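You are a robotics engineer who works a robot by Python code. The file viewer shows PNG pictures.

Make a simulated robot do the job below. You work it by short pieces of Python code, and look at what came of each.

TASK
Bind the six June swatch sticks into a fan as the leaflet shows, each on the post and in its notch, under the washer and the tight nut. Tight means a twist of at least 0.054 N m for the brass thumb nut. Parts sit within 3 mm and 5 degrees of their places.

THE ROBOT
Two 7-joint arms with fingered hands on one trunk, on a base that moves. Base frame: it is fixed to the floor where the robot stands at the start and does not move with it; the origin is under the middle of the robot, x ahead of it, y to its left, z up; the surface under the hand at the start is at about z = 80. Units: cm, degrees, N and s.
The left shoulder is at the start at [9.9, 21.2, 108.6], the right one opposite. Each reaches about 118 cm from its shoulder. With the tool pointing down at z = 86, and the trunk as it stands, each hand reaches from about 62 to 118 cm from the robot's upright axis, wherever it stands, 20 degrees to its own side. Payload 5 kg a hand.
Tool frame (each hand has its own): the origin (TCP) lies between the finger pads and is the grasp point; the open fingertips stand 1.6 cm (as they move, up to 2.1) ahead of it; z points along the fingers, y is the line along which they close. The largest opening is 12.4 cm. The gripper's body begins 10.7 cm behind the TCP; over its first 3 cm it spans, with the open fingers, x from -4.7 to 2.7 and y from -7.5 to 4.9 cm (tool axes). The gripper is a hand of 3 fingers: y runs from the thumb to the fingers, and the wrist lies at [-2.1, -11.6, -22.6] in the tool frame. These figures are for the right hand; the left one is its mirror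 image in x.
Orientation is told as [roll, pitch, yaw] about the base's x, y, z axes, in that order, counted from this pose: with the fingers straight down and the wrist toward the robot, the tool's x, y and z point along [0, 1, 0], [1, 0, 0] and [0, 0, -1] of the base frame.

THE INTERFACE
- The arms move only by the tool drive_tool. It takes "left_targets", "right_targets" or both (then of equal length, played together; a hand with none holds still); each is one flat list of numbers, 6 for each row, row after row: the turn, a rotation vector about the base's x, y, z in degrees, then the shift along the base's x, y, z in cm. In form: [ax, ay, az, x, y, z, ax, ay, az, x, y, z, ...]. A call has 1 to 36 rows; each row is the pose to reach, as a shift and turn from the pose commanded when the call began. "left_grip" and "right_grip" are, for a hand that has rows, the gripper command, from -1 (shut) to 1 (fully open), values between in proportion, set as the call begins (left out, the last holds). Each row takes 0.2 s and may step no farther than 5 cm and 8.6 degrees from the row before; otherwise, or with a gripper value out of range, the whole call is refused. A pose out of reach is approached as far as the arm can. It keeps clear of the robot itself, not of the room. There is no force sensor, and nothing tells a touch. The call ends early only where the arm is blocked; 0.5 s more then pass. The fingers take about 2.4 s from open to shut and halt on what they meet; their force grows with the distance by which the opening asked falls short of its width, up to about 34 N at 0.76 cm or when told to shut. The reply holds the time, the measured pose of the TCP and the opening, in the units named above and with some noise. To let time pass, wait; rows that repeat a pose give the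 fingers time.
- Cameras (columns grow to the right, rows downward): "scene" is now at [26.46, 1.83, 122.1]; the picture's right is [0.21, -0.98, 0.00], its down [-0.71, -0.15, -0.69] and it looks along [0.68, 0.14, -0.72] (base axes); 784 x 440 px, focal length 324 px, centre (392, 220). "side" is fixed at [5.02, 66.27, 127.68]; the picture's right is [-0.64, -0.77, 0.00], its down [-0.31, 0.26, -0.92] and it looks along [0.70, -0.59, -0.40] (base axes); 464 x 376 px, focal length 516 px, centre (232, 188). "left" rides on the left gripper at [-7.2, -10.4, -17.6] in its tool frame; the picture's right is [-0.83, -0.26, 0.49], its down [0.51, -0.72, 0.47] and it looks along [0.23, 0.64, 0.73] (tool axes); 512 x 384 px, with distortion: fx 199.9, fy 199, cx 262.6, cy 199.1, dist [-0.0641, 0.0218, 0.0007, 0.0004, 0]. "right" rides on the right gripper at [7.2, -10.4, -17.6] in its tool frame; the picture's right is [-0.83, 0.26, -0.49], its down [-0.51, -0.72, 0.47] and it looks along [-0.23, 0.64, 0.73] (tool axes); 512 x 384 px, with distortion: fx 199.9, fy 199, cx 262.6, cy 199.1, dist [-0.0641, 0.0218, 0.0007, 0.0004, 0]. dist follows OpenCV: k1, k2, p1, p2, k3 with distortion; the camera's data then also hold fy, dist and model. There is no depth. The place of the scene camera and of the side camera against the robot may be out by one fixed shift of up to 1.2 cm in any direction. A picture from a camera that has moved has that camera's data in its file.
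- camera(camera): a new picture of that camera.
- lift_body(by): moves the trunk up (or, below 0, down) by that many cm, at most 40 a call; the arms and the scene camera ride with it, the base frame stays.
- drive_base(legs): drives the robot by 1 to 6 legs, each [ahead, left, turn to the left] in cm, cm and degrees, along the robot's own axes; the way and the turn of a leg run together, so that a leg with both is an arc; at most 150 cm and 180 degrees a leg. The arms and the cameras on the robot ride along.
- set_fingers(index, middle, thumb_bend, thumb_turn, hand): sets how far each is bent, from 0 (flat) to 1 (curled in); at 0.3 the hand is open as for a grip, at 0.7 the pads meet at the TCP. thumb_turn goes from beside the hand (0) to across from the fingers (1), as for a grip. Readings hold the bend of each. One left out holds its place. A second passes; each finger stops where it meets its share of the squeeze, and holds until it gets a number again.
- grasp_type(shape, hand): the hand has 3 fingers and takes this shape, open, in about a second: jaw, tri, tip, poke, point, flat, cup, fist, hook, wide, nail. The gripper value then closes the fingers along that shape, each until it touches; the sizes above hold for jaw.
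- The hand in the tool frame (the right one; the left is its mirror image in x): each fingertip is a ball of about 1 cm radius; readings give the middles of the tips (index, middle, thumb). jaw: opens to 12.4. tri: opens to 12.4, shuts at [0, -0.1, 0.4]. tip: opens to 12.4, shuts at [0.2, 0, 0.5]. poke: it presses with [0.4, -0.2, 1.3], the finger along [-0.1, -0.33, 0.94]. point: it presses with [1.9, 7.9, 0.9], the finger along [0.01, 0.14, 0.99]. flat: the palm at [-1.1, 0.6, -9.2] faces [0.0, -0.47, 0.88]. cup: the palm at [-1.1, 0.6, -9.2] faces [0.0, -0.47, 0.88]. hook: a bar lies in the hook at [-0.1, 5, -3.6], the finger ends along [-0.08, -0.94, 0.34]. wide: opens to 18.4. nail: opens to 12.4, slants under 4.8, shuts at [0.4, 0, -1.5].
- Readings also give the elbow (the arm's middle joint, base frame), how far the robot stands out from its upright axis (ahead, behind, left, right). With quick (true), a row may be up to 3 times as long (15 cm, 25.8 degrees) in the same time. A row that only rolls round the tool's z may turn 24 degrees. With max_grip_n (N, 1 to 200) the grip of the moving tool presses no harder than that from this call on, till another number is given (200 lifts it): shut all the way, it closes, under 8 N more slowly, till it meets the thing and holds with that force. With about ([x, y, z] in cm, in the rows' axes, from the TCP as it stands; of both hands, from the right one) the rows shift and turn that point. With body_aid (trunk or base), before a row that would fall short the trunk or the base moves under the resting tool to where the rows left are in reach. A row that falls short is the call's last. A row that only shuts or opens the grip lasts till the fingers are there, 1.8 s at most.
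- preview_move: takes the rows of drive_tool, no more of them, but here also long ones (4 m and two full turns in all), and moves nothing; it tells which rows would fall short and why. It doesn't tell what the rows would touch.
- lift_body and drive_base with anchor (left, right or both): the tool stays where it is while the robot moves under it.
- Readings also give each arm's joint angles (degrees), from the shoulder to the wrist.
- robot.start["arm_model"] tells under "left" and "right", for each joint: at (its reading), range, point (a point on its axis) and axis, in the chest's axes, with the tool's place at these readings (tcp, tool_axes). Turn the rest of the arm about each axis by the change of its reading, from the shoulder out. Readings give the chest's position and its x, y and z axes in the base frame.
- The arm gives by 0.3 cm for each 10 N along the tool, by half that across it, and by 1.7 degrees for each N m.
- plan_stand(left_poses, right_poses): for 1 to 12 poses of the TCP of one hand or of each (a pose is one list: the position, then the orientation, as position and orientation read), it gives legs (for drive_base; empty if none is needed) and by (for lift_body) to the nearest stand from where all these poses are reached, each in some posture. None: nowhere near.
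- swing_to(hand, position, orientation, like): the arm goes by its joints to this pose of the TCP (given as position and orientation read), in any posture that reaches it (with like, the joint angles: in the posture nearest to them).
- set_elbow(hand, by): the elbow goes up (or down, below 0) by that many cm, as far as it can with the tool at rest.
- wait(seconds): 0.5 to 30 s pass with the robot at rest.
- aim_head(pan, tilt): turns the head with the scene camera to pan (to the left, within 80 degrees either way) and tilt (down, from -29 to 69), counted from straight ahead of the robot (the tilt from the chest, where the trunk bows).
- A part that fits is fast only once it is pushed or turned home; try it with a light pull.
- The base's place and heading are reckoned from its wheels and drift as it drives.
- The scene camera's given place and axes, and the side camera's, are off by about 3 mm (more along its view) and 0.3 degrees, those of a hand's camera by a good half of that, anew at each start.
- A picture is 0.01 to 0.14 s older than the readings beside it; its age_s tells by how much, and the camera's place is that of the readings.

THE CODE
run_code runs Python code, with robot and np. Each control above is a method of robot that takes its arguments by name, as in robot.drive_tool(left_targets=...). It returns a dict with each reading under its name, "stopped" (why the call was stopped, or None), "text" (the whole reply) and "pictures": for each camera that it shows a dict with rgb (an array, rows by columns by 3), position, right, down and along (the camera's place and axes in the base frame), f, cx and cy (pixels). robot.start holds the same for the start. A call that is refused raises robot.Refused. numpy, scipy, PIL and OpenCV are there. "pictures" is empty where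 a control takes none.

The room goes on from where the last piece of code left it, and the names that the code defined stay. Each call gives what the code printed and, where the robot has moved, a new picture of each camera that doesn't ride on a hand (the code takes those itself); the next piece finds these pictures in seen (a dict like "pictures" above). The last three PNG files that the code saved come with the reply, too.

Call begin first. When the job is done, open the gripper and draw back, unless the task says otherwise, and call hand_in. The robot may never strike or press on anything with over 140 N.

Request:
begin()

```text
The code runs in /workdir/runs/start0.
t: 0.0
left_position: [67.8, 50.46, 105.54]
left_orientation: [0.0, 0.0, 0.0]
left_width: 12.34
left_shape: jaw
left_bend: [0.3, 0.3, 0.3, 0.97]
left_fingertips: [[-0.9, 7.15, 0.49], [1.63, 7.17, 0.55], [-0.01, -7.16, 0.19]]
left_joint angles: [81.2, 57.0, 1.5, 109.0, 61.1, -109.1, 16.0]
left_elbow: [30.79, 61.28, 92.74]
right_position: [68.95, -8.11, 110.26]
right_orientation: [0.0, 0.0, 0.0]
right_width: 12.36
right_shape: jaw
right_bend: [0.3, 0.3, 0.3, 0.97]
right_fingertips: [[0.93, 7.06, 0.41], [-1.54, 7.22, 0.5], [0.04, -7.23, 0.15]]
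right_joint angles: [120.1, 33.8, -49.3, 117.0, 62.3, -115.2, 64.1]
right_elbow: [50.82, -45.56, 106.46]
trunk travel left (down, up): [-27.5, 28.8]
robot x, y, heading: [-0.05, -0.09, -0.1]
stands out: [78.4, 29.7, 70.4, 54.7]
chest position: [8.2, -0.07, 109.88]
chest axes: [[0.8074, 0.0, -0.59], [0.0, 1.0, 0.0], [0.59, 0.0, 0.8074]]
head pan, tilt: [11.9, 46.2]
at 0 s; pictures: scene, side
```

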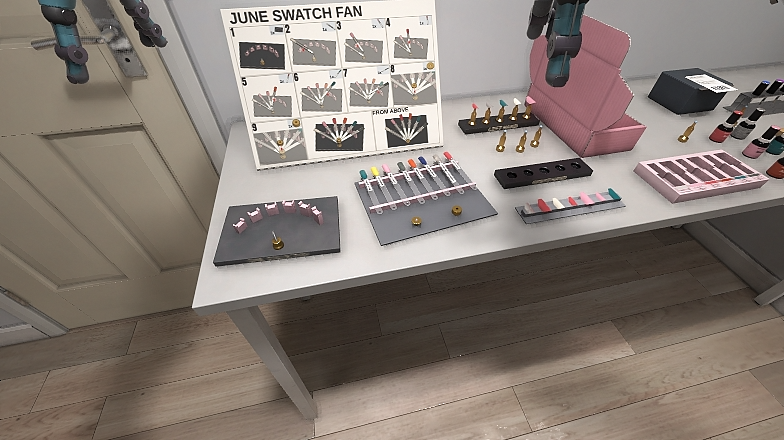

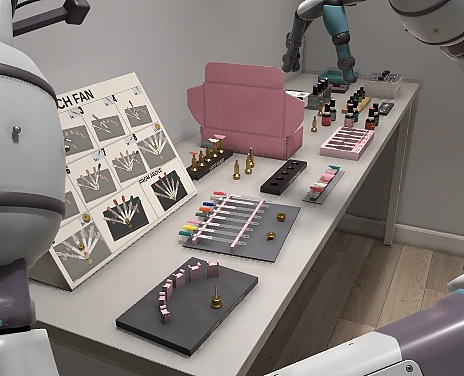

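```python
import cv2, json
from PIL import Image
def save(img, name, scale=1, crop=None):
    if isinstance(img, dict): img = img['rgb']
    a = np.asarray(img)
    if crop is not None:
        x0,y0,x1,y1 = crop
        a = a[max(0,y0):y1, max(0,x0):x1]
    if scale!=1:
        a = cv2.resize(a, None, fx=scale, fy=scale, interpolation=cv2.INTER_CUBIC)
    Image.fromarray(a.astype(np.uint8)).save(name)
print(robot.start.keys())
print(robot.start['arm_model'])
for k,v in robot.start['pictures'].items():
    print(k, {kk:vv for kk,vv in v.items() if kk!='rgb'})
s = robot.start['pictures']['scene']
save(s,'a.png',5,(215,0,455,175))
save(s,'b.png',4,(205,140,515,280))
r = robot.camera(camera='left')
print(r.keys())
print({kk:vv for kk,vv in r['pictures']['left'].items() if kk!='rgb'})
save(r['pictures']['left'],'c.png',2)
```

```text
dict_keys(['stopped', 'text', 't', 'left_position', 'left_orientation', 'left_width', 'left_shape', 'left_bend', 'left_fingertips', 'left_joint angles', 'left_elbow', 'right_position', 'right_orientation', 'right_width', 'right_shape', 'right_bend', 'right_fingertips', 'right_joint angles', 'right_elbow', 'trunk travel left (down, up)', 'robot x, y, heading', 'stands out', 'chest position', 'chest axes', 'head pan, tilt', 'pictures', 'arm_model'])
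{'left': {'at': [81.18, 57.03, 1.45, 109.02, 61.06, -109.11, 15.99], 'range': [[-66.0, 170.0], [-23.0, 147.0], [-147.0, 147.0], [2.0, 144.0], [-164.0, 164.0], [-115.0, 115.0], [-172.0, 172.0]], 'point': [[2.0, 12.79, 0.0], [2.0, 21.17, 0.0], [9.72, 33.21, -1.2], [28.2, 61.36, -0.43], [29.47, 60.54, 14.07], [27.97, 52.72, 43.02], [33.23, 52.72, 41.43]], 'axis': [[0.0, -1.0, 0.0], [0.1534, 0.0, 0.9882], [-0.5378, -0.8389, 0.0835], [0.8326, -0.544, -0.1036], [0.0502, 0.2604, -0.9642], [-0.0798, -0.9613, -0.2638], [-0.9571, 0.0, 0.2896]], 'slides': [False, False, False, False, False, False, False], 'tcp': [50.62, 50.59, 31.65], 'tool_axes': [[0.0, 1.0, 0.0], [0.8073, 0.0, 0.5901], [0.5901, 0.0, -0.8073]]}, 'right': {'at': [120.06, 33.79, -49.3, 116.97, 62.32, -115.17, 64.05], 'range': [[-66.0, 170.0], [-23.0, 147.0], [-147.0, 147.0], [2.0, 144.0], [-164.0, 164.0], [-115.0, 115.0], [-172.0, 172.0]], 'point': [[2.0, -12.8, 0.0], [2.0, -21.17, 0.0], [12.32, -29.16, 5.97], [36.55, -45.52, 22.7], [34.78, -34.77, 32.4], [26.01, -10.34, 47.48], [31.27, -10.34, 45.89]], 'axis': [[0.0, -1.0, 0.0], [0.501, 0.0, -0.8655], [0.7192, -0.5562, 0.4163], [-0.6937, -0.5419, 0.4745], [-0.2921, 0.8138, 0.5024], [0.2607, -0.4376, 0.8605], [0.957, 0.0, -0.29]], 'slides': [False, False, False, False, False, False, False], 'tcp': [48.66, -8.2, 36.1], 'tool_axes': [[0.0, 1.0, 0.0001], [0.8075, -0.0001, 0.5898], [0.5898, 0.0001, -0.8075]]}}
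scene {'position': array([ 26.46,   1.83, 122.1 ]), 'right': array([ 0.2065, -0.9784,  0.    ]), 'down': array([-0.7061, -0.149 , -0.6922]), 'along': array([ 0.6773,  0.1429, -0.7217]), 'f': 323.9, 'cx': 392.0, 'cy': 220.0, 'age_s': 0.1}
right {'position': array([ 58.27,  -0.91, 127.81]), 'right': array([ 0.2616, -0.8298,  0.493 ]), 'down': array([-0.7222, -0.5071, -0.4702]), 'along': array([ 0.6401, -0.233 , -0.732 ]), 'f': 199.9, 'cx': 262.6, 'cy': 199.1, 'fy': 199.0, 'dist': array([-0.0641,  0.0218,  0.0007,  0.0004,  0.    ]), 'model': 'radial', 'age_s': 0.094}
left {'position': array([ 57.2 ,  43.55, 123.18]), 'right': array([-0.2625, -0.8299, -0.4923]), 'down': array([-0.7213,  0.5076, -0.4711]), 'along': array([ 0.6409,  0.2314, -0.7319]), 'f': 199.9, 'cx': 262.6, 'cy': 199.1, 'fy': 199.0, 'dist': array([-0.0641,  0.0218,  0.0007,  0.0004,  0.    ]), 'model': 'radial', 'age_s': 0.101}
side {'position': array([  5.02,  66.27, 127.68]), 'right': array([-0.6424, -0.7664,  0.    ]), 'down': array([-0.3051,  0.2557, -0.9173]), 'along': array([ 0.703 , -0.5893, -0.3981]), 'f': 516.5, 'cx': 232.0, 'cy': 188.0, 'age_s': 0.089}
dict_keys(['stopped', 'text', 'taken', 'pictures'])
{'position': array([ 57.2 ,  43.55, 123.18]), 'right': array([-0.2625, -0.8299, -0.4923]), 'down': array([-0.7213,  0.5076, -0.4711]), 'along': array([ 0.6409,  0.2314, -0.7319]), 'f': 199.9, 'cx': 262.6, 'cy': 199.1, 'fy': 199.0, 'dist': array([-0.0641,  0.0218,  0.0007,  0.0004,  0.    ]), 'model': 'radial', 'age_s': 0.101}
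at 0 s; pictures: a.png, b.png, c.png
```

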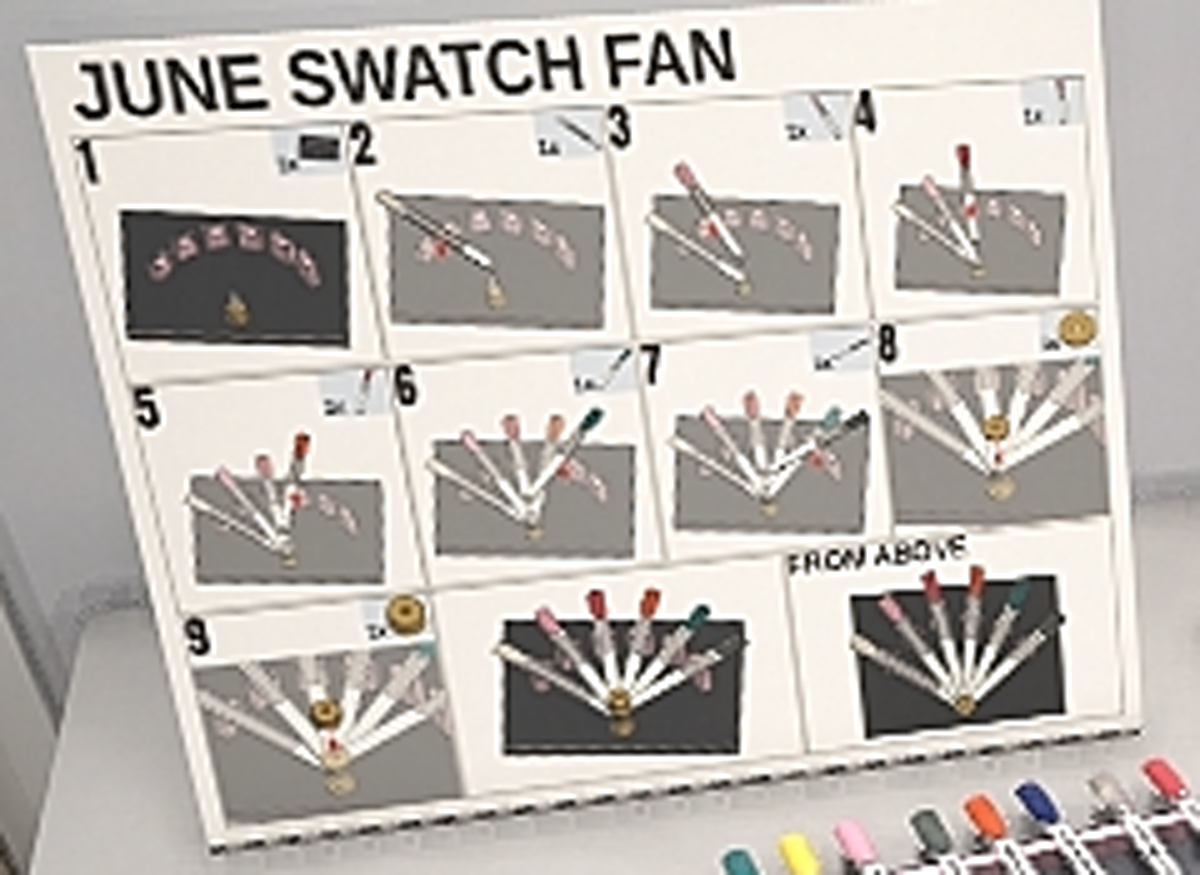

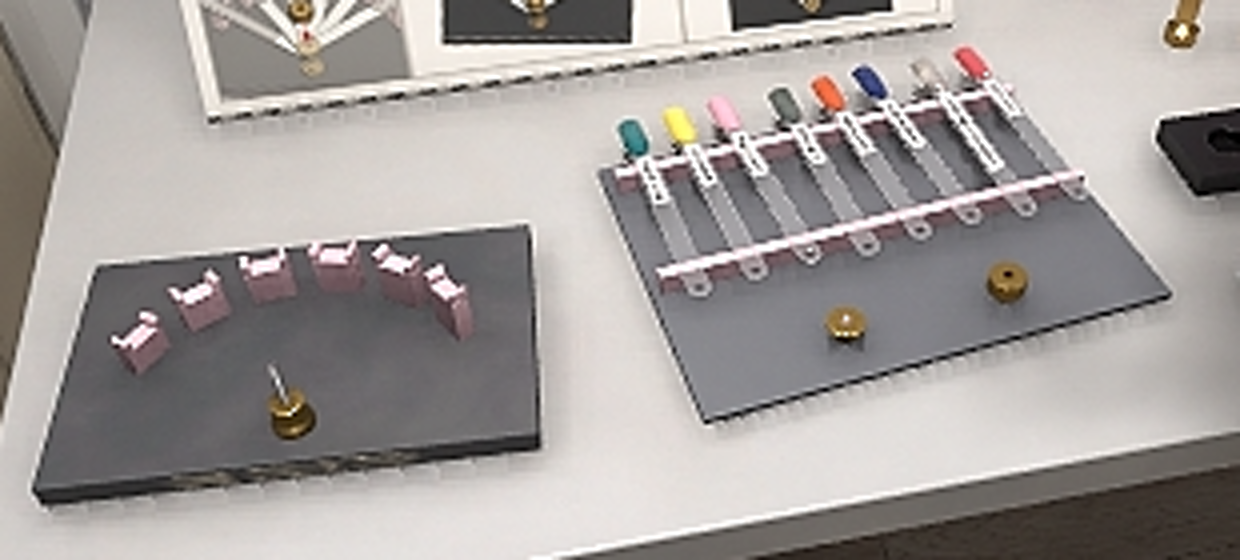

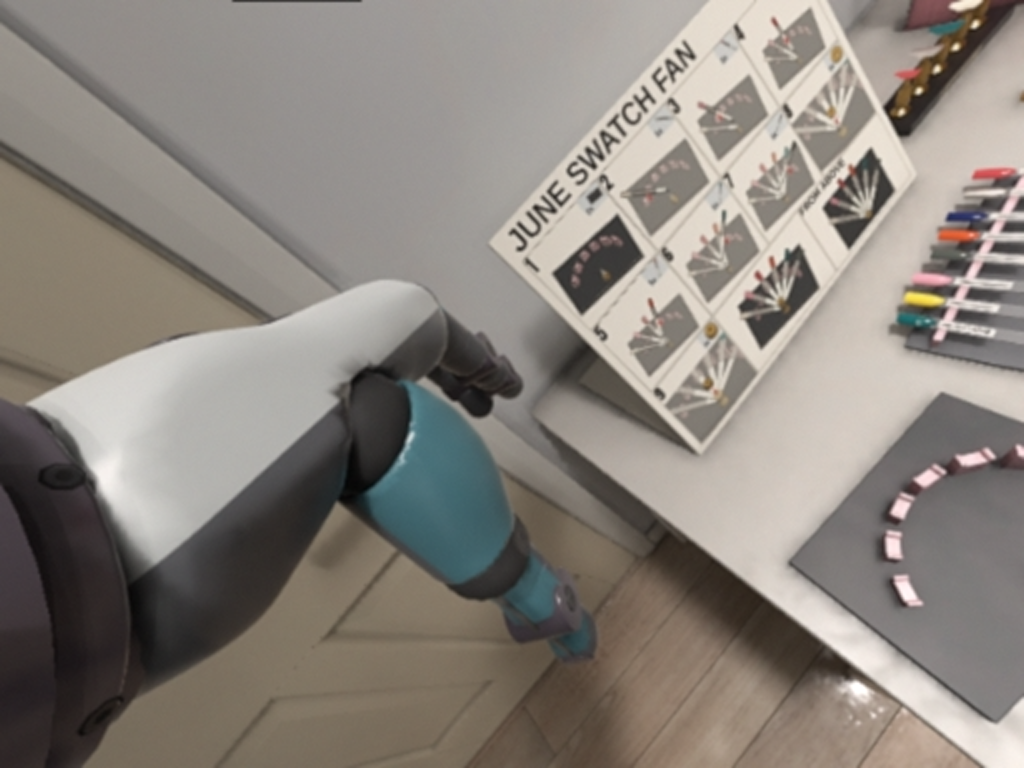

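```python
from scipy.spatial.transform import Rotation as Rot
def ray(p,u,v):
    if 'dist' in p:
        K=np.array([[p['f'],0,p['cx']],[0,p['fy'],p['cy']],[0,0,1]])
        x,y=cv2.undistortPoints(np.array([[[u,v]]],float),K,np.array(p['dist'],float))[0,0]
    else:
        x=(u-p['cx'])/p['f']; y=(v-p['cy'])/p['f']
    d=x*np.array(p['right'])+y*np.array(p['down'])+np.array(p['along'])
    return np.array(p['position'],float), d/np.linalg.norm(d)
def hit(p,u,v,z):
    o,d=ray(p,u,v); return o+d*(z-o[2])/d[2]
def proj(p,P):
    P=np.asarray(P,float); Q=P-np.array(p['position'])
    x=Q@np.array(p['right']); y=Q@np.array(p['down']); z=Q@np.array(p['along'])
    x=x/z;y=y/z
    if 'dist' in p:
        k1,k2,p1,p2,k3=p['dist']; r2=x*x+y*y; c=1+k1*r2+k2*r2*r2+k3*r2**3
        x,y=x*c+2*p1*x*y+p2*(r2+2*x*x), y*c+p1*(r2+2*y*y)+2*p2*x*y
        return np.stack([p['f']*x+p['cx'],p['fy']*y+p['cy']],-1)
    return np.stack([p['f']*x+p['cx'],p['f']*y+p['cy']],-1)
def tri(obs):
    A=np.zeros((3,3));b=np.zeros(3)
    for p,u,v in obs:
        o,d=ray(p,u,v); M=np.eye(3)-np.outer(d,d); A+=M; b+=M@o
    X=np.linalg.solve(A,b)
    return X,[np.round(proj(p,X)-[u,v],2) for p,u,v in obs]
def ortho(p,x0,x1,y0,y1,z,ppc=40,grid=True):
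    # picture: up = +x, right = -y
    xs=x1-(np.arange(int((x1-x0)*ppc))+.5)/ppc; ys=y1-(np.arange(int((y1-y0)*ppc))+.5)/ppc
    Y,X=np.meshgrid(ys,xs); P=np.stack([X,Y,np.full_like(X,z)],-1)
    uv=proj(p,P).astype(np.float32)
    im=cv2.remap(np.asarray(p['rgb']),uv[...,0],uv[...,1],cv2.INTER_CUBIC)
    if grid:
        im=im.copy()
        st=1 if ppc>=25 else 2
        for x in range(int(np.ceil(x0)),int(x1)+1,st):
            r=int((x1-x)*ppc); cv2.line(im,(0,r),(8,r),(255,255,0),1); cv2.putText(im,str(x),(10,r+4),0,.4,(255,255,0),1)
        for y in range(int(np.ceil(y0)),int(y1)+1,st):
            c=int((y1-y)*ppc); cv2.line(im,(c,0),(c,8),(255,255,0),1); cv2.putText(im,str(y),(c-8,20),0,.4,(255,255,0),1)
    return im
S=robot.start['pictures']['scene']; D=robot.start['pictures']['side']
for n,(u,v,u2,v2) in dict(postbase=(278,245,216,302),posttop=(273.3,231.5,216,286.5),washer=(416.5,221,271,235.5),nut=(457,210.5,281,216.5),jigFL=(214,263,116,320),jigFR=(340,249,190,349),leafBL=(257.5,170,72,291),leafTR=(435,-1,135,73)).items():
    print(n,tri([(S,u,v),(D,u2,v2)]))
save(ortho(S,50,90,-5,50,81,25),'a.png')
save(D,'b.png',4,(100,170,320,370))
```

```text
postbase (array([55.55587218, 26.9512343 , 81.26059624]), [array([ 0.02, -0.56]), array([0.4, 0.5])])
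posttop (array([55.64153083, 26.98655317, 84.16885217]), [array([0.04, 0.65]), array([-0.38, -0.55])])
washer (array([65.82876878,  5.73044318, 80.8460479 ]), [array([0.01, 0.  ]), array([0.02, 0.01])])
nut (array([69.89573304, -1.03425801, 81.01613911]), [array([ 0.  , -0.47]), array([0.27, 0.35])])
jigFL (array([55.81213541, 40.0169783 , 80.09512735]), [array([ -4.17, -27.52]), array([23.86, 25.92])])
jigFR (array([69.50497808, 23.28447707, 62.32303024]), [array([-0.02,  4.47]), array([-3.31, -4.55])])
leafBL (array([74.79557074, 41.33642587, 79.57594775]), [array([0.05, 0.38]), array([-0.22, -0.43])])
leafTR (array([105.77150978,   9.49029079, 105.60056199]), [array([ 0.12, -0.96]), array([0.14, 0.79])])
at 0 s; pictures: a.png, b.png
```

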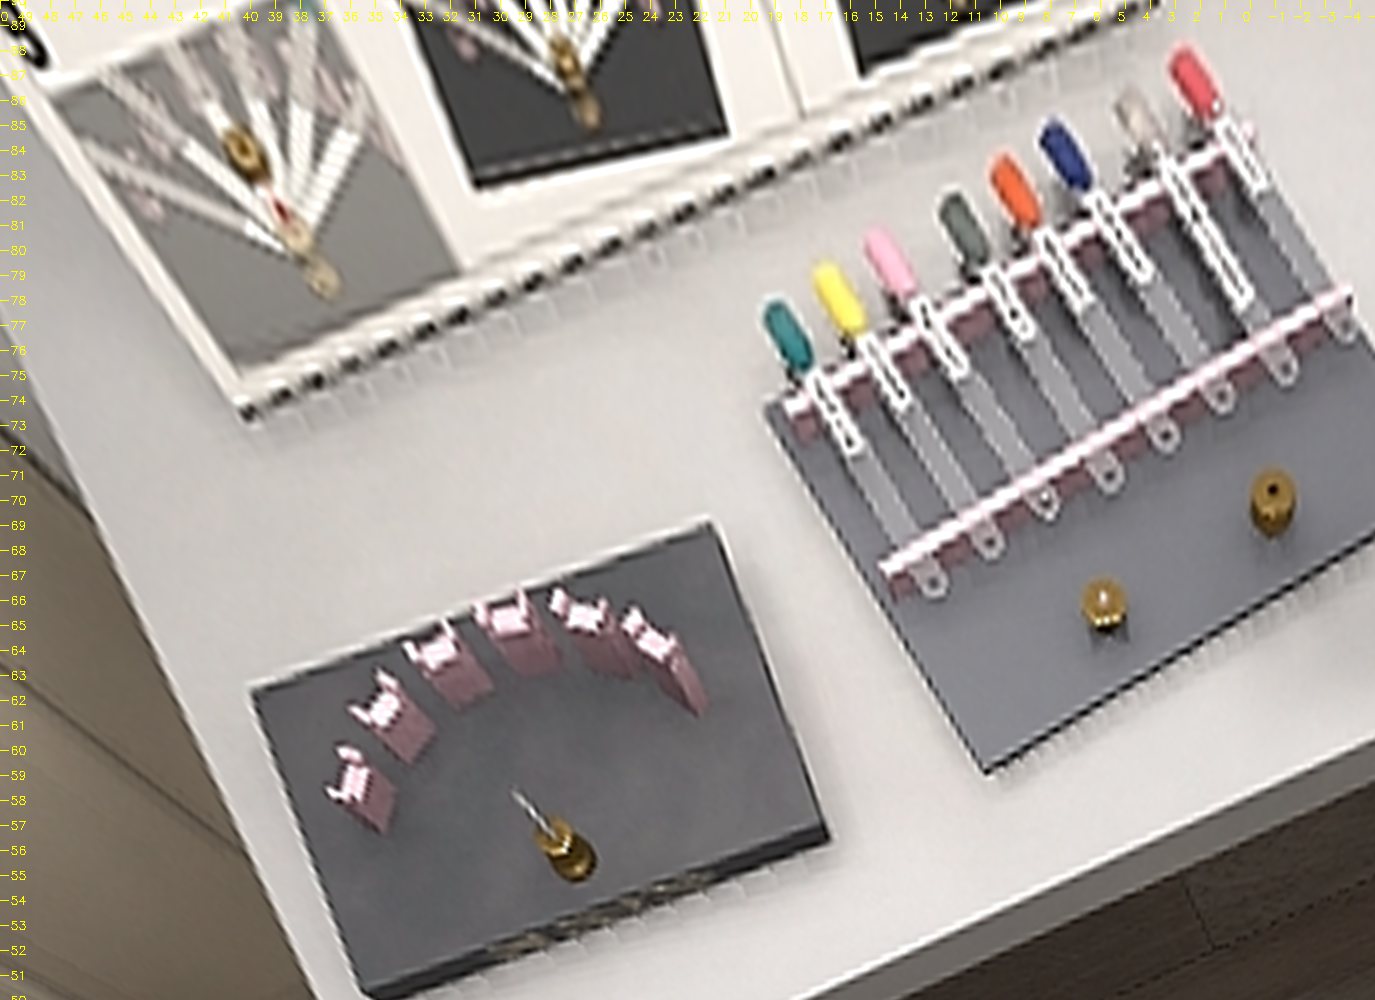

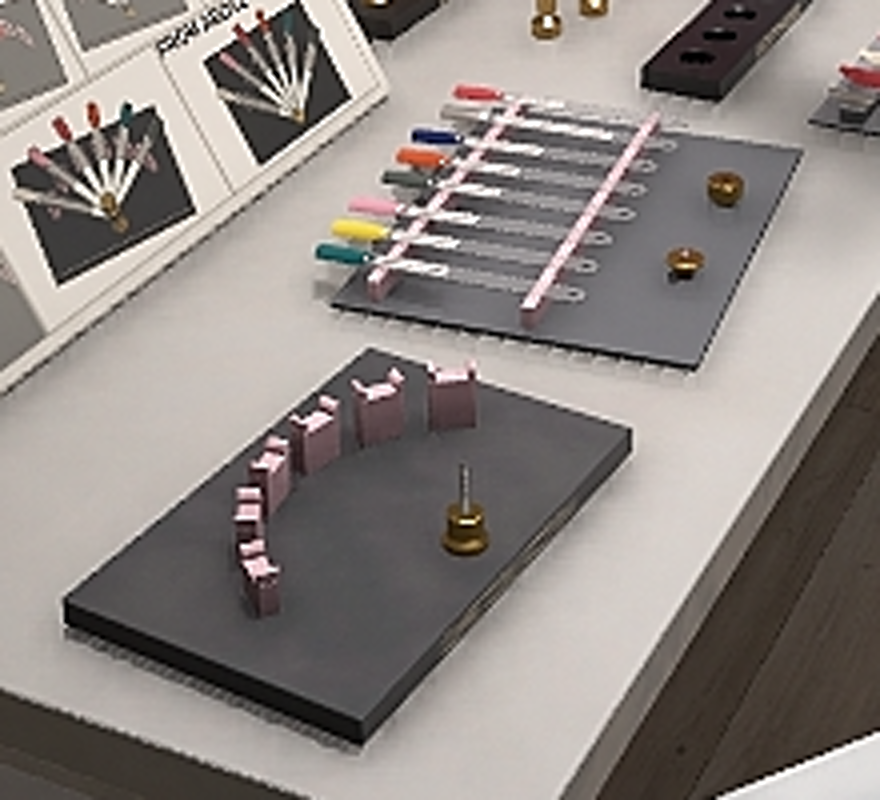

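```python
R0=np.array([[0,1,0],[1,0,0],[0,0,-1]],float).T
def Rori(o): return Rot.from_euler('xyz',o,degrees=True).as_matrix()@R0
def ori(R): return Rot.from_matrix(R@R0.T).as_euler('xyz',degrees=True)
for hand in ['left','right']:
  for pos,yaws in [([73,15,84],[-60,120]),([80,-1,84],[-60,120]),([58,35,85],[-15,165]),([63,28,85],[-81,99]),([62,22,85],[-125,55])]:
    for y in yaws:
        try:
            r=robot.plan_stand(**{hand+'_poses':[pos+[0,0,y]]})
            print(hand,pos,y,r['text'][:200].replace('\n',' | '))
        except Exception as e: print(hand,pos,y,e)
```

```text
left [73, 15, 84] -60 legs: [] | by: 0.0
left [73, 15, 84] 120 legs: [] | by: 0.0
left [80, -1, 84] -60 legs: [] | by: 0.0
left [80, -1, 84] 120 legs: [[15.0, 0.0, 0.0]] | by: 0.0
left [58, 35, 85] -15 legs: [] | by: 0.0
left [58, 35, 85] 165 legs: [] | by: 0.0
left [63, 28, 85] -81 legs: [] | by: 0.0
left [63, 28, 85] 99 legs: [] | by: 0.0
left [62, 22, 85] -125 legs: [] | by: 0.0
left [62, 22, 85] 55 legs: [] | by: 0.0
right [73, 15, 84] -60 legs: [] | by: 0.0
right [73, 15, 84] 120 legs: [] | by: -10.0
right [80, -1, 84] -60 legs: [] | by: 0.0
right [80, -1, 84] 120 legs: [[7.5, 0.0, 0.0]] | by: 0.0
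right [58, 35, 85] -15 legs: [] | by: 0.0
right [58, 35, 85] 165 legs: [[7.5, 7.5, 0.0]] | by: 0.0
right [63, 28, 85] -81 legs: [[7.5, 0.0, 0.0]] | by: 0.0
right [63, 28, 85] 99 legs: [] | by: 0.0
right [62, 22, 85] -125 legs: [[7.5, 0.0, 0.0]] | by: 0.0
right [62, 22, 85] 55 legs: [] | by: 0.0
at 0 s; pictures: scene, side
```

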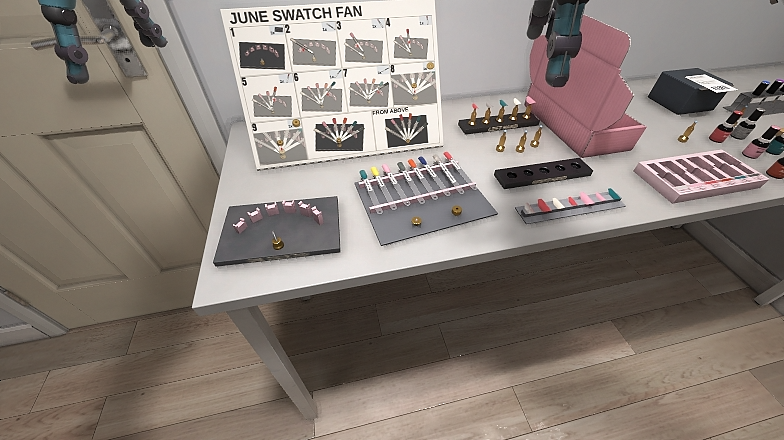

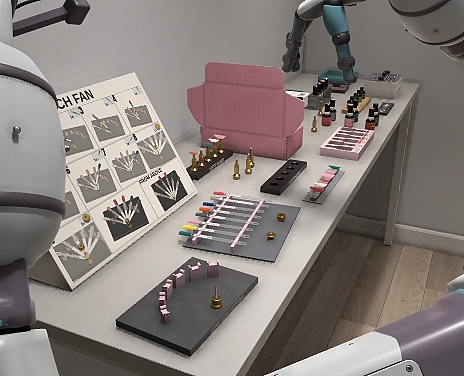

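```python
from scipy.optimize import least_squares
AM=robot.start['arm_model']
st=dict(robot.start)
def upd(r):
    for k,v in r.items():
        if k not in('pictures',): st[k]=v
    if r.get('stopped'): print('STOPPED:',r['stopped'])
    return r
def fk(hand,q,chest=None,full=False):
    m=AM[hand]; R=np.eye(3); t=np.zeros(3); pts=[]
    for i in range(7):
        a=np.array(m['axis'][i]); a=a/np.linalg.norm(a); p=np.array(m['point'][i])
        pts.append(R@p+t)
        Ri=Rot.from_rotvec(a*np.radians(q[i]-m['at'][i])).as_matrix()
        t=R@(p-Ri@p)+t; R=R@Ri
    P=R@np.array(m['tcp'])+t; T=R@np.array(m['tool_axes']).T
    cp,ca=chest if chest is not None else (st['chest position'],st['chest axes'])
    C=np.array(ca).T; cp=np.array(cp)
    if full: return C@P+cp, C@T, np.array(pts)@C.T+cp
    return C@P+cp, C@T
print(fk('left',st['left_joint angles'],full=True), fk('right',st['right_joint angles']))
def ik(hand,P,R,q0=None,chest=None,w=0.02):
    rg=np.array(AM[hand]['range']); q0=np.array(st[hand+'_joint angles'] if q0 is None else q0,float)
    q0=np.clip(q0,rg[:,0]+.5,rg[:,1]-.5)
    def f(q):
        p,T=fk(hand,q,chest)
        return np.r_[p-P, 30*Rot.from_matrix(T@R.T).as_rotvec(), w*(q-q0)*0.1]
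    s=least_squares(f,q0,bounds=(rg[:,0],rg[:,1]))
    return s.x, np.linalg.norm(s.fun[:6])
for pos,y in [([73,15,84],-60),([80,-1,84],-60),([58,35,85],-15),([63,28,85],-81),([62,22,85],-125)]:
    q,e=ik('left',np.array(pos),Rori([0,0,y])); print(pos,y,np.round(q),round(e,2),np.round(fk('left',q,full=True)[2][[3,5]]))
```

```text
(array([ 67.75175208,  50.50912168, 105.60646963]), array([[ 2.88689116e-04,  9.99972471e-01,  1.01673681e-03],
       [ 9.99998933e-01, -2.87226764e-04, -1.43192672e-03],
       [-1.43166499e-03,  1.01714911e-03, -9.99971488e-01]]), array([[  9.8148    ,  12.72      , 108.7       ],
       [  9.8148    ,  21.1       , 108.7       ],
       [ 15.34631576,  33.13590763, 103.1737951 ],
       [ 30.73345839,  61.27811339,  92.88904416],
       [ 40.30422308,  60.46978345, 103.8563253 ],
       [ 56.15329069,  52.67472877, 128.13686634],
       [ 59.46596092,  52.66749534, 123.75260979]])) (array([ 68.77543361,  -8.28312463, 110.35911664]), array([[ 9.99707504e-04,  9.99956654e-01,  8.16648986e-04],
       [ 9.99999504e-01, -1.04072621e-03,  6.28720485e-05],
       [ 4.44401012e-05,  8.16593110e-04, -9.99957194e-01]]))
[73, 15, 84] -60 [ 77.  31. -21. 109.  66. -96. -17.] 0.0 [[ 39.  45.  80.]
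 [ 69.  26. 107.]]
[80, -1, 84] -60 [ 87.  17. -32.  96.  56. -92. -14.] 0.0 [[ 48.  33.  82.]
 [ 76.  10. 107.]]
[58, 35, 85] -15 [  47.   46.   11.  135.   56. -100.   14.] 0.0 [[ 19.  56.  77.]
 [ 47.  40. 108.]]
[63, 28, 85] -81 [  67.   40.   -5.  113.   86. -107.  -39.] 0.0 [[ 32.  52.  79.]
 [ 63.  40. 108.]]
[62, 22, 85] -125 [  81.   40.  -27.  106.  102. -115.  -66.] 0.0 [[ 39.  51.  84.]
 [ 70.  30. 108.]]
at 0 s; pictures: none, as the robot has not moved
```

```python
cmd={h:[np.array(st[h+'_position'],float),Rori(st[h+'_orientation'])] for h in('left','right')}
def meas(h): return np.array(st[h+'_position'],float),Rori(st[h+'_orientation'])
def resync(h): cmd[h]=list(meas(h))
def mkrows(h,P,R,step=3.0,astep=6.0,n=None):
    P0,Rc=cmd[h]; rv=Rot.from_matrix(R@Rc.T).as_rotvec(degrees=True); d=np.array(P,float)-P0
    if n is None: n=max(1,int(np.ceil(np.linalg.norm(d)/step)),int(np.ceil(np.linalg.norm(rv)/astep)))
    return [np.r_[rv*i/n,d*i/n] for i in range(1,n+1)]
def rep(h):
    p,R=meas(h); e=Rot.from_matrix(R@cmd[h][1].T).as_rotvec(degrees=True)
    print(h,'pos',p,'ori',st[h+'_orientation'],'err',np.round(p-cmd[h][0],2),np.round(e,2),'w',st[h+'_width'],'elbow',st[h+'_elbow'],'q',st[h+'_joint angles'])
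def go(h,P=None,R=None,step=3.0,astep=6.0,grip=None,n=None,quiet=False,hold=0,**kw):
    if P is None: P=cmd[h][0]
    if R is None: R=cmd[h][1]
    R=np.array(R,float)
    if R.shape==(3,): R=Rori(R)
    P=np.array(P,float)
    rows=mkrows(h,P,R,step,astep,n)
    if len(rows)+hold>36:
        P0,Rc=cmd[h]; rv=Rot.from_matrix(R@Rc.T).as_rotvec()
        r=go(h,(P0+P)/2,Rot.from_rotvec(rv/2).as_matrix()@Rc,step,astep,grip,None,True,**kw)
        if r.get('stopped'): return r
        return go(h,P,R,step,astep,None,None,quiet,hold,**kw)
    rows=rows+[rows[-1]]*hold
    a={h+'_targets':[float(x) for x in np.concatenate(rows)]}
    if grip is not None: a[h+'_grip']=float(grip)
    r=upd(robot.drive_tool(**a,**kw))
    cmd[h]=[P,R]
    if r.get('stopped') or np.linalg.norm(meas(h)[0]-P)>0.6:
        print('!!',r['text']); resync(h)
    if not quiet: rep(h)
    return r
def prev(h,P,R):
    R=np.array(R,float)
    if R.shape==(3,): R=Rori(R)
    rows=mkrows(h,P,R,8,12)
    return robot.preview_move(**{h+'_targets':[float(x) for x in np.concatenate(rows)]})['text']
def cam(c): return robot.camera(camera=c)['pictures'][c]
print('table corner',hit(S,195,308,80),hit(S,235,124,80),hit(S,783,195,80))
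print(prev('left',[66,36,100],[0,0,25]))
r=go('left',[64,36,101],[0,0,25]); print(r['text'])
L=cam('left'); save(L,'a.png',2)
```

```text
table corner [43.1130221  34.10705723 80.        ] [90.56152972 55.72922271 80.        ] [ 88.26621174 -62.84947056  80.        ]
every row is in reach
left fingertips at the last pose, as now bent (base frame): [[72.8, 38.3, 99.6], [71.8, 40.6, 99.5], [59.5, 33.1, 99.8]]
left pos [ 64.19  36.17 100.99] ori [0.3, -0.2, 25.1] err [ 0.19  0.17 -0.01] [ 0.36 -0.05  0.1 ] w 12.34 elbow [29.96, 64.51, 102.47] q [101.2, 67.2, -38.9, 127.9, 60.6, -108.5, 67.8]
t: 1.7
left_position: [64.19, 36.17, 100.99]
left_orientation: [0.3, -0.2, 25.1]
left_width: 12.34
left_shape: jaw
left_bend: [0.3, 0.3, 0.3, 0.97]
left_fingertips: [[-0.9, 7.15, 0.49], [1.63, 7.17, 0.55], [-0.01, -7.16, 0.19]]
left_joint angles: [101.2, 67.2, -38.9, 127.9, 60.6, -108.5, 67.8]
left_elbow: [29.96, 64.51, 102.47]
right_position: [68.97, -8.14, 110.25]
right_orientation: [0.0, 0.0, 0.0]
right_width: 12.36
right_shape: jaw
right_bend: [0.3, 0.3, 0.3, 0.97]
right_fingertips: [[0.93, 7.06, 0.41], [-1.54, 7.22, 0.5], [0.04, -7.23, 0.15]]
right_joint angles: [120.1, 33.8, -49.3, 117.0, 62.3, -115.2, 64.0]
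right_elbow: [50.82, -45.56, 106.46]
left joints allow a turn about the tool's z of: [230.0, -100.0]
trunk travel left (down, up): [-27.5, 28.8]
robot x, y, heading: [-0.05, -0.09, -0.1]
stands out: [78.5, 29.7, 73.7, 54.8]
chest position: [8.21, -0.09, 109.89]
chest axes: [[0.8074, 0.0001, -0.5901], [0.0, 1.0, 0.0002], [0.5901, -0.0001, 0.8074]]
head pan, tilt: [11.9, 46.2]
at 2 s; pictures: scene, side, a.png
```

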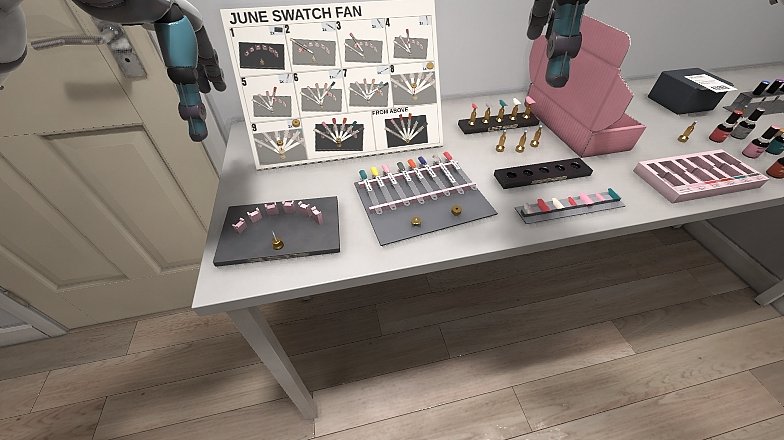

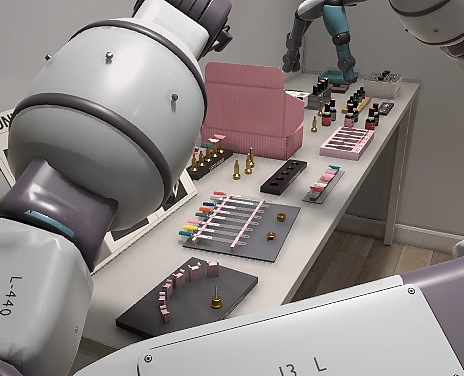

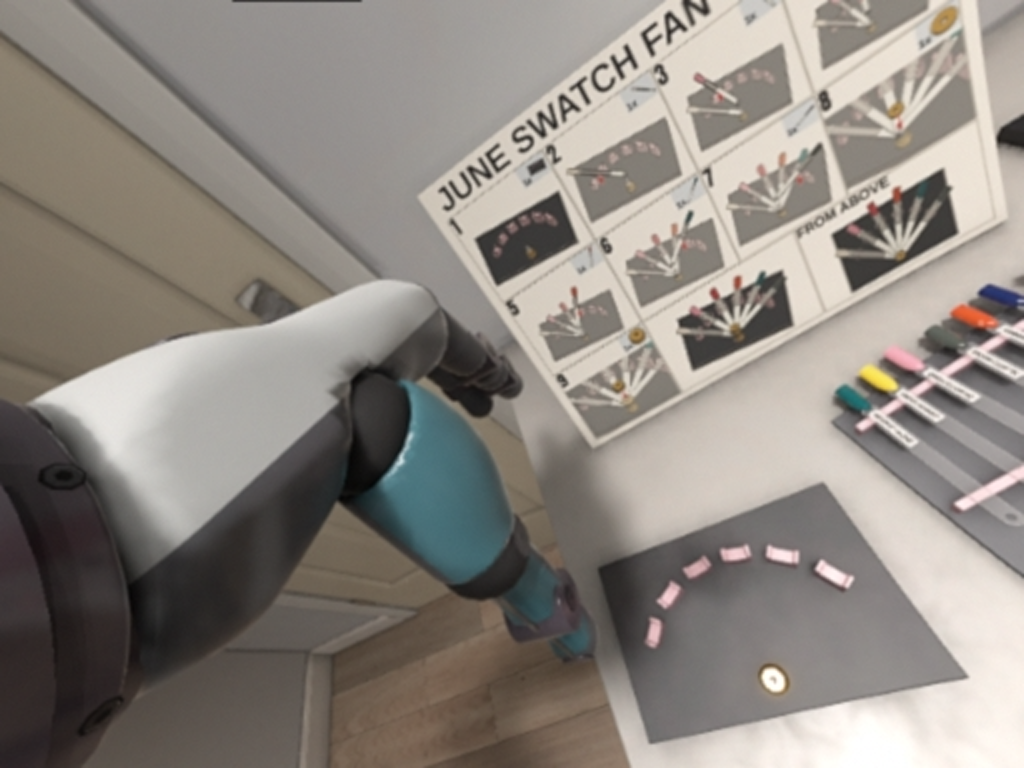

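```python
r=upd(robot.grasp_type(shape='nail',hand='left')); print(r['text'])
r=go('left',grip=-0.6,hold=2); print(r['text'])
r=go('left',[74,26,92],[0,0,20])
L=cam('left'); save(L,'a.png',3,(200,0,512,300))
Rr=cam('right'); save(Rr,'b.png',2)
```

```text
t: 2.6
left_position: [64.19, 36.21, 101.0]
left_orientation: [0.2, -0.1, 24.9]
left_width: 11.88
left_shape: nail
left_bend: [0.32, 0.9, 0.3, 0.97]
left_fingertips: [[-0.09, 6.63, 0.39], [1.32, -0.34, -5.17], [-0.01, -7.16, 0.19]]
left_joint angles: [101.0, 67.2, -38.7, 127.8, 60.8, -108.4, 67.7]
left_elbow: [29.98, 64.17, 102.49]
right_position: [68.95, -8.12, 110.26]
right_orientation: [0.0, 0.0, 0.0]
right_width: 12.36
right_shape: jaw
right_bend: [0.3, 0.3, 0.3, 0.97]
right_fingertips: [[0.93, 7.06, 0.41], [-1.54, 7.22, 0.5], [0.04, -7.23, 0.15]]
right_joint angles: [120.0, 33.8, -49.3, 117.0, 62.3, -115.2, 64.1]
right_elbow: [50.82, -45.56, 106.46]
trunk travel left (down, up): [-27.5, 28.8]
robot x, y, heading: [-0.05, -0.09, -0.1]
stands out: [78.4, 29.7, 73.7, 54.8]
chest position: [8.2, -0.08, 109.89]
chest axes: [[0.8075, 0.0, -0.5899], [0.0, 1.0, 0.0], [0.5899, 0.0, 0.8075]]
head pan, tilt: [11.9, 46.2]
left pos [ 64.19  36.21 101.  ] ori [0.2, -0.2, 24.9] err [0.19 0.21 0.  ] [ 0.27 -0.1  -0.1 ] w 2.39 elbow [29.98, 64.17, 102.49] q [101.0, 67.2, -38.7, 127.8, 60.8, -108.4, 67.7]
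t: 5.5
left_position: [64.19, 36.21, 101.0]
left_orientation: [0.2, -0.2, 24.9]
left_width: 2.39
left_shape: nail
left_bend: [0.72, 0.93, 0.5, 1.0]
left_fingertips: [[-0.54, 2.24, -1.56], [1.3, -0.44, -5.75], [-0.31, -2.32, -1.72]]
left_joint angles: [101.0, 67.2, -38.7, 127.8, 60.8, -108.4, 67.7]
left_elbow: [29.98, 64.17, 102.49]
right_position: [68.95, -8.11, 110.26]
right_orientation: [0.0, 0.0, 0.0]
right_width: 12.36
right_shape: jaw
right_bend: [0.3, 0.3, 0.3, 0.97]
right_fingertips: [[0.93, 7.06, 0.41], [-1.54, 7.22, 0.5], [0.04, -7.23, 0.15]]
right_joint angles: [120.0, 33.8, -49.3, 117.0, 62.3, -115.2, 64.1]
right_elbow: [50.82, -45.56, 106.46]
left joints allow a turn about the tool's z of: [230.0, -100.0]
trunk travel left (down, up): [-27.5, 28.8]
robot x, y, heading: [-0.05, -0.09, -0.1]
stands out: [78.4, 29.7, 73.7, 54.8]
chest position: [8.2, -0.07, 109.89]
chest axes: [[0.8074, 0.0, -0.5899], [0.0, 1.0, 0.0], [0.5899, 0.0, 0.8074]]
head pan, tilt: [11.9, 46.2]
left pos [74.18 26.11 92.  ] ori [0.3, 0.3, 20.1] err [0.18 0.11 0.  ] [0.18 0.38 0.1 ] w 2.39 elbow [39.34, 57.07, 96.76] q [99.5, 51.8, -48.7, 118.8, 47.1, -104.0, 66.9]
at 7 s; pictures: scene, side, a.png, b.png
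```

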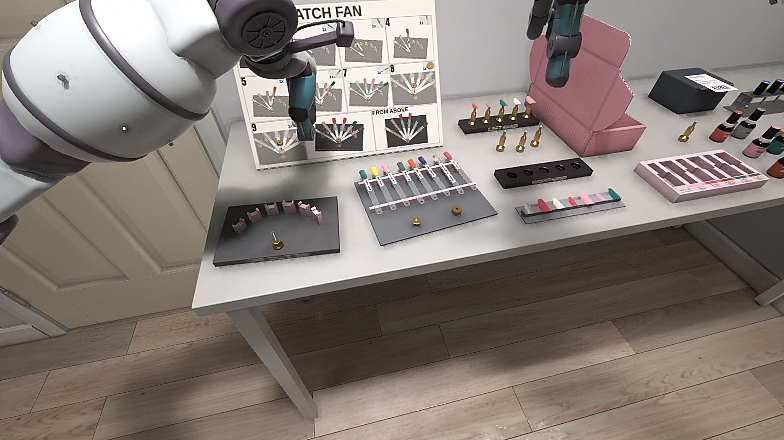

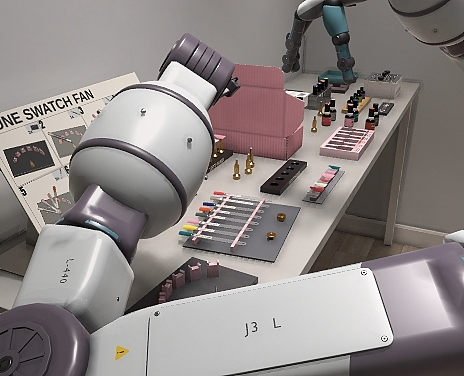

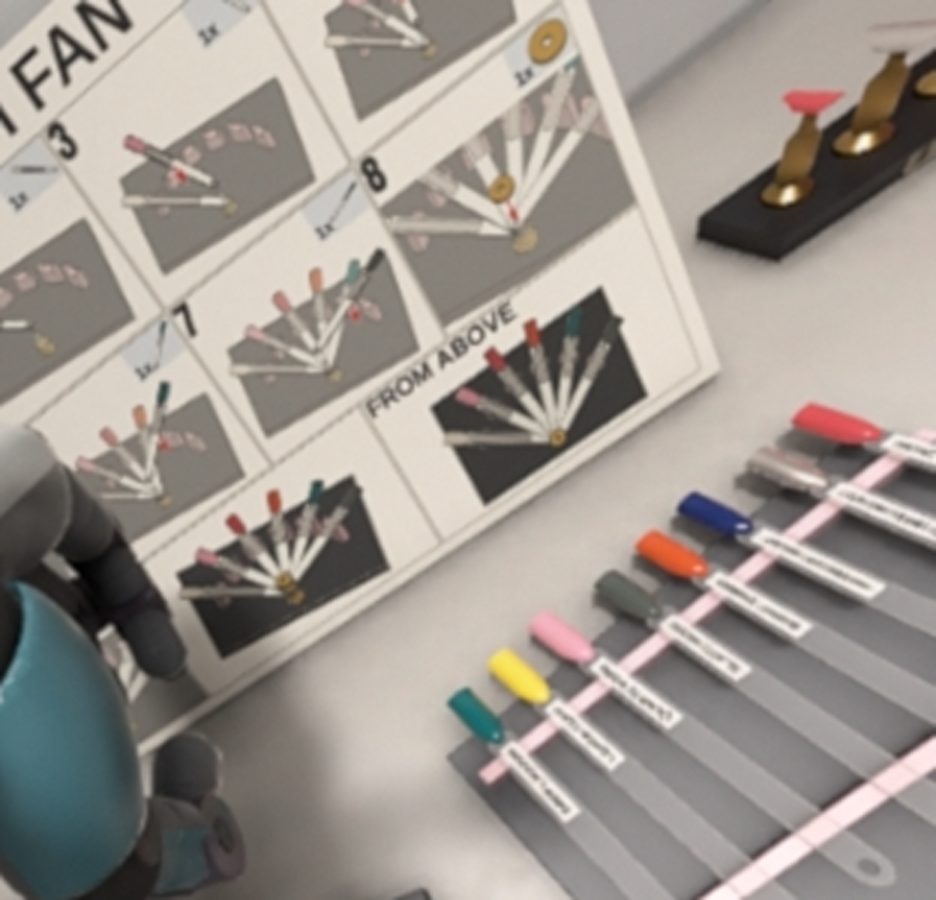

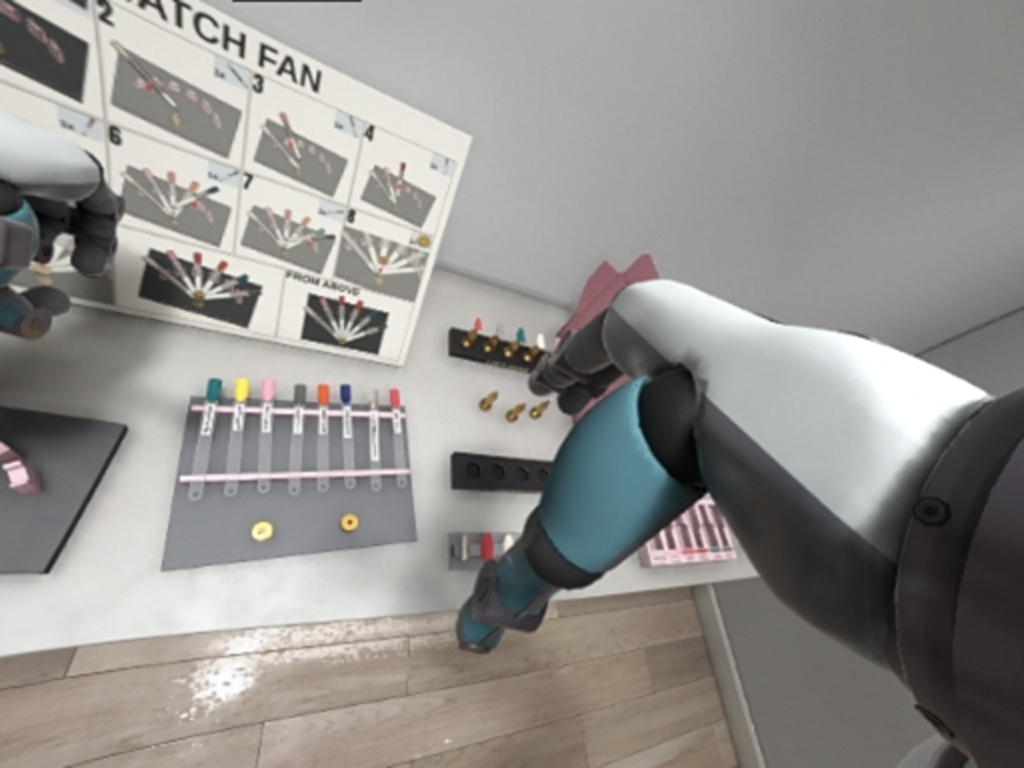

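```python
def camN(c,n=4):
    ps=[cam(c) for i in range(n)]
    p=dict(ps[-1]); p['rgb']=np.mean([np.asarray(q['rgb'],np.float32) for q in ps],0).round().astype(np.uint8)
    for k in('position','right','down','along'): p[k]=np.mean([q[k] for q in ps],0)
    return p
L1=camN('left',5)
save(L1,'a.png',7,(250,0,440,200))
def rectify(p,A,B,C,W,H):
    # A top-left, B top-right, C bottom-left in 3D
    a=(np.arange(W)+.5)/W; b=(np.arange(H)+.5)/H; a,b=np.meshgrid(a,b)
    P=A+a[...,None]*(B-A)+b[...,None]*(C-A); uv=proj(p,P).astype(np.float32)
    return cv2.remap(np.asarray(p['rgb']),uv[...,0],uv[...,1],cv2.INTER_CUBIC)
save(S,'b.png',9,(305,15,445,160))
for n,(u,v) in dict(s7=(324.5,88),fromabove6=(403.5,110),teal=(391,108),tray_grey=(408,197),tray_navy=(437,170)).items(): print(n,L1['rgb'][int(v),int(u)])
```

```text
s7 [72 69 63]
fromabove6 [74 73 67]
teal [53 76 74]
tray_grey [96 99 91]
tray_navy [ 42  54 108]
at 7 s; pictures: a.png, b.png
```

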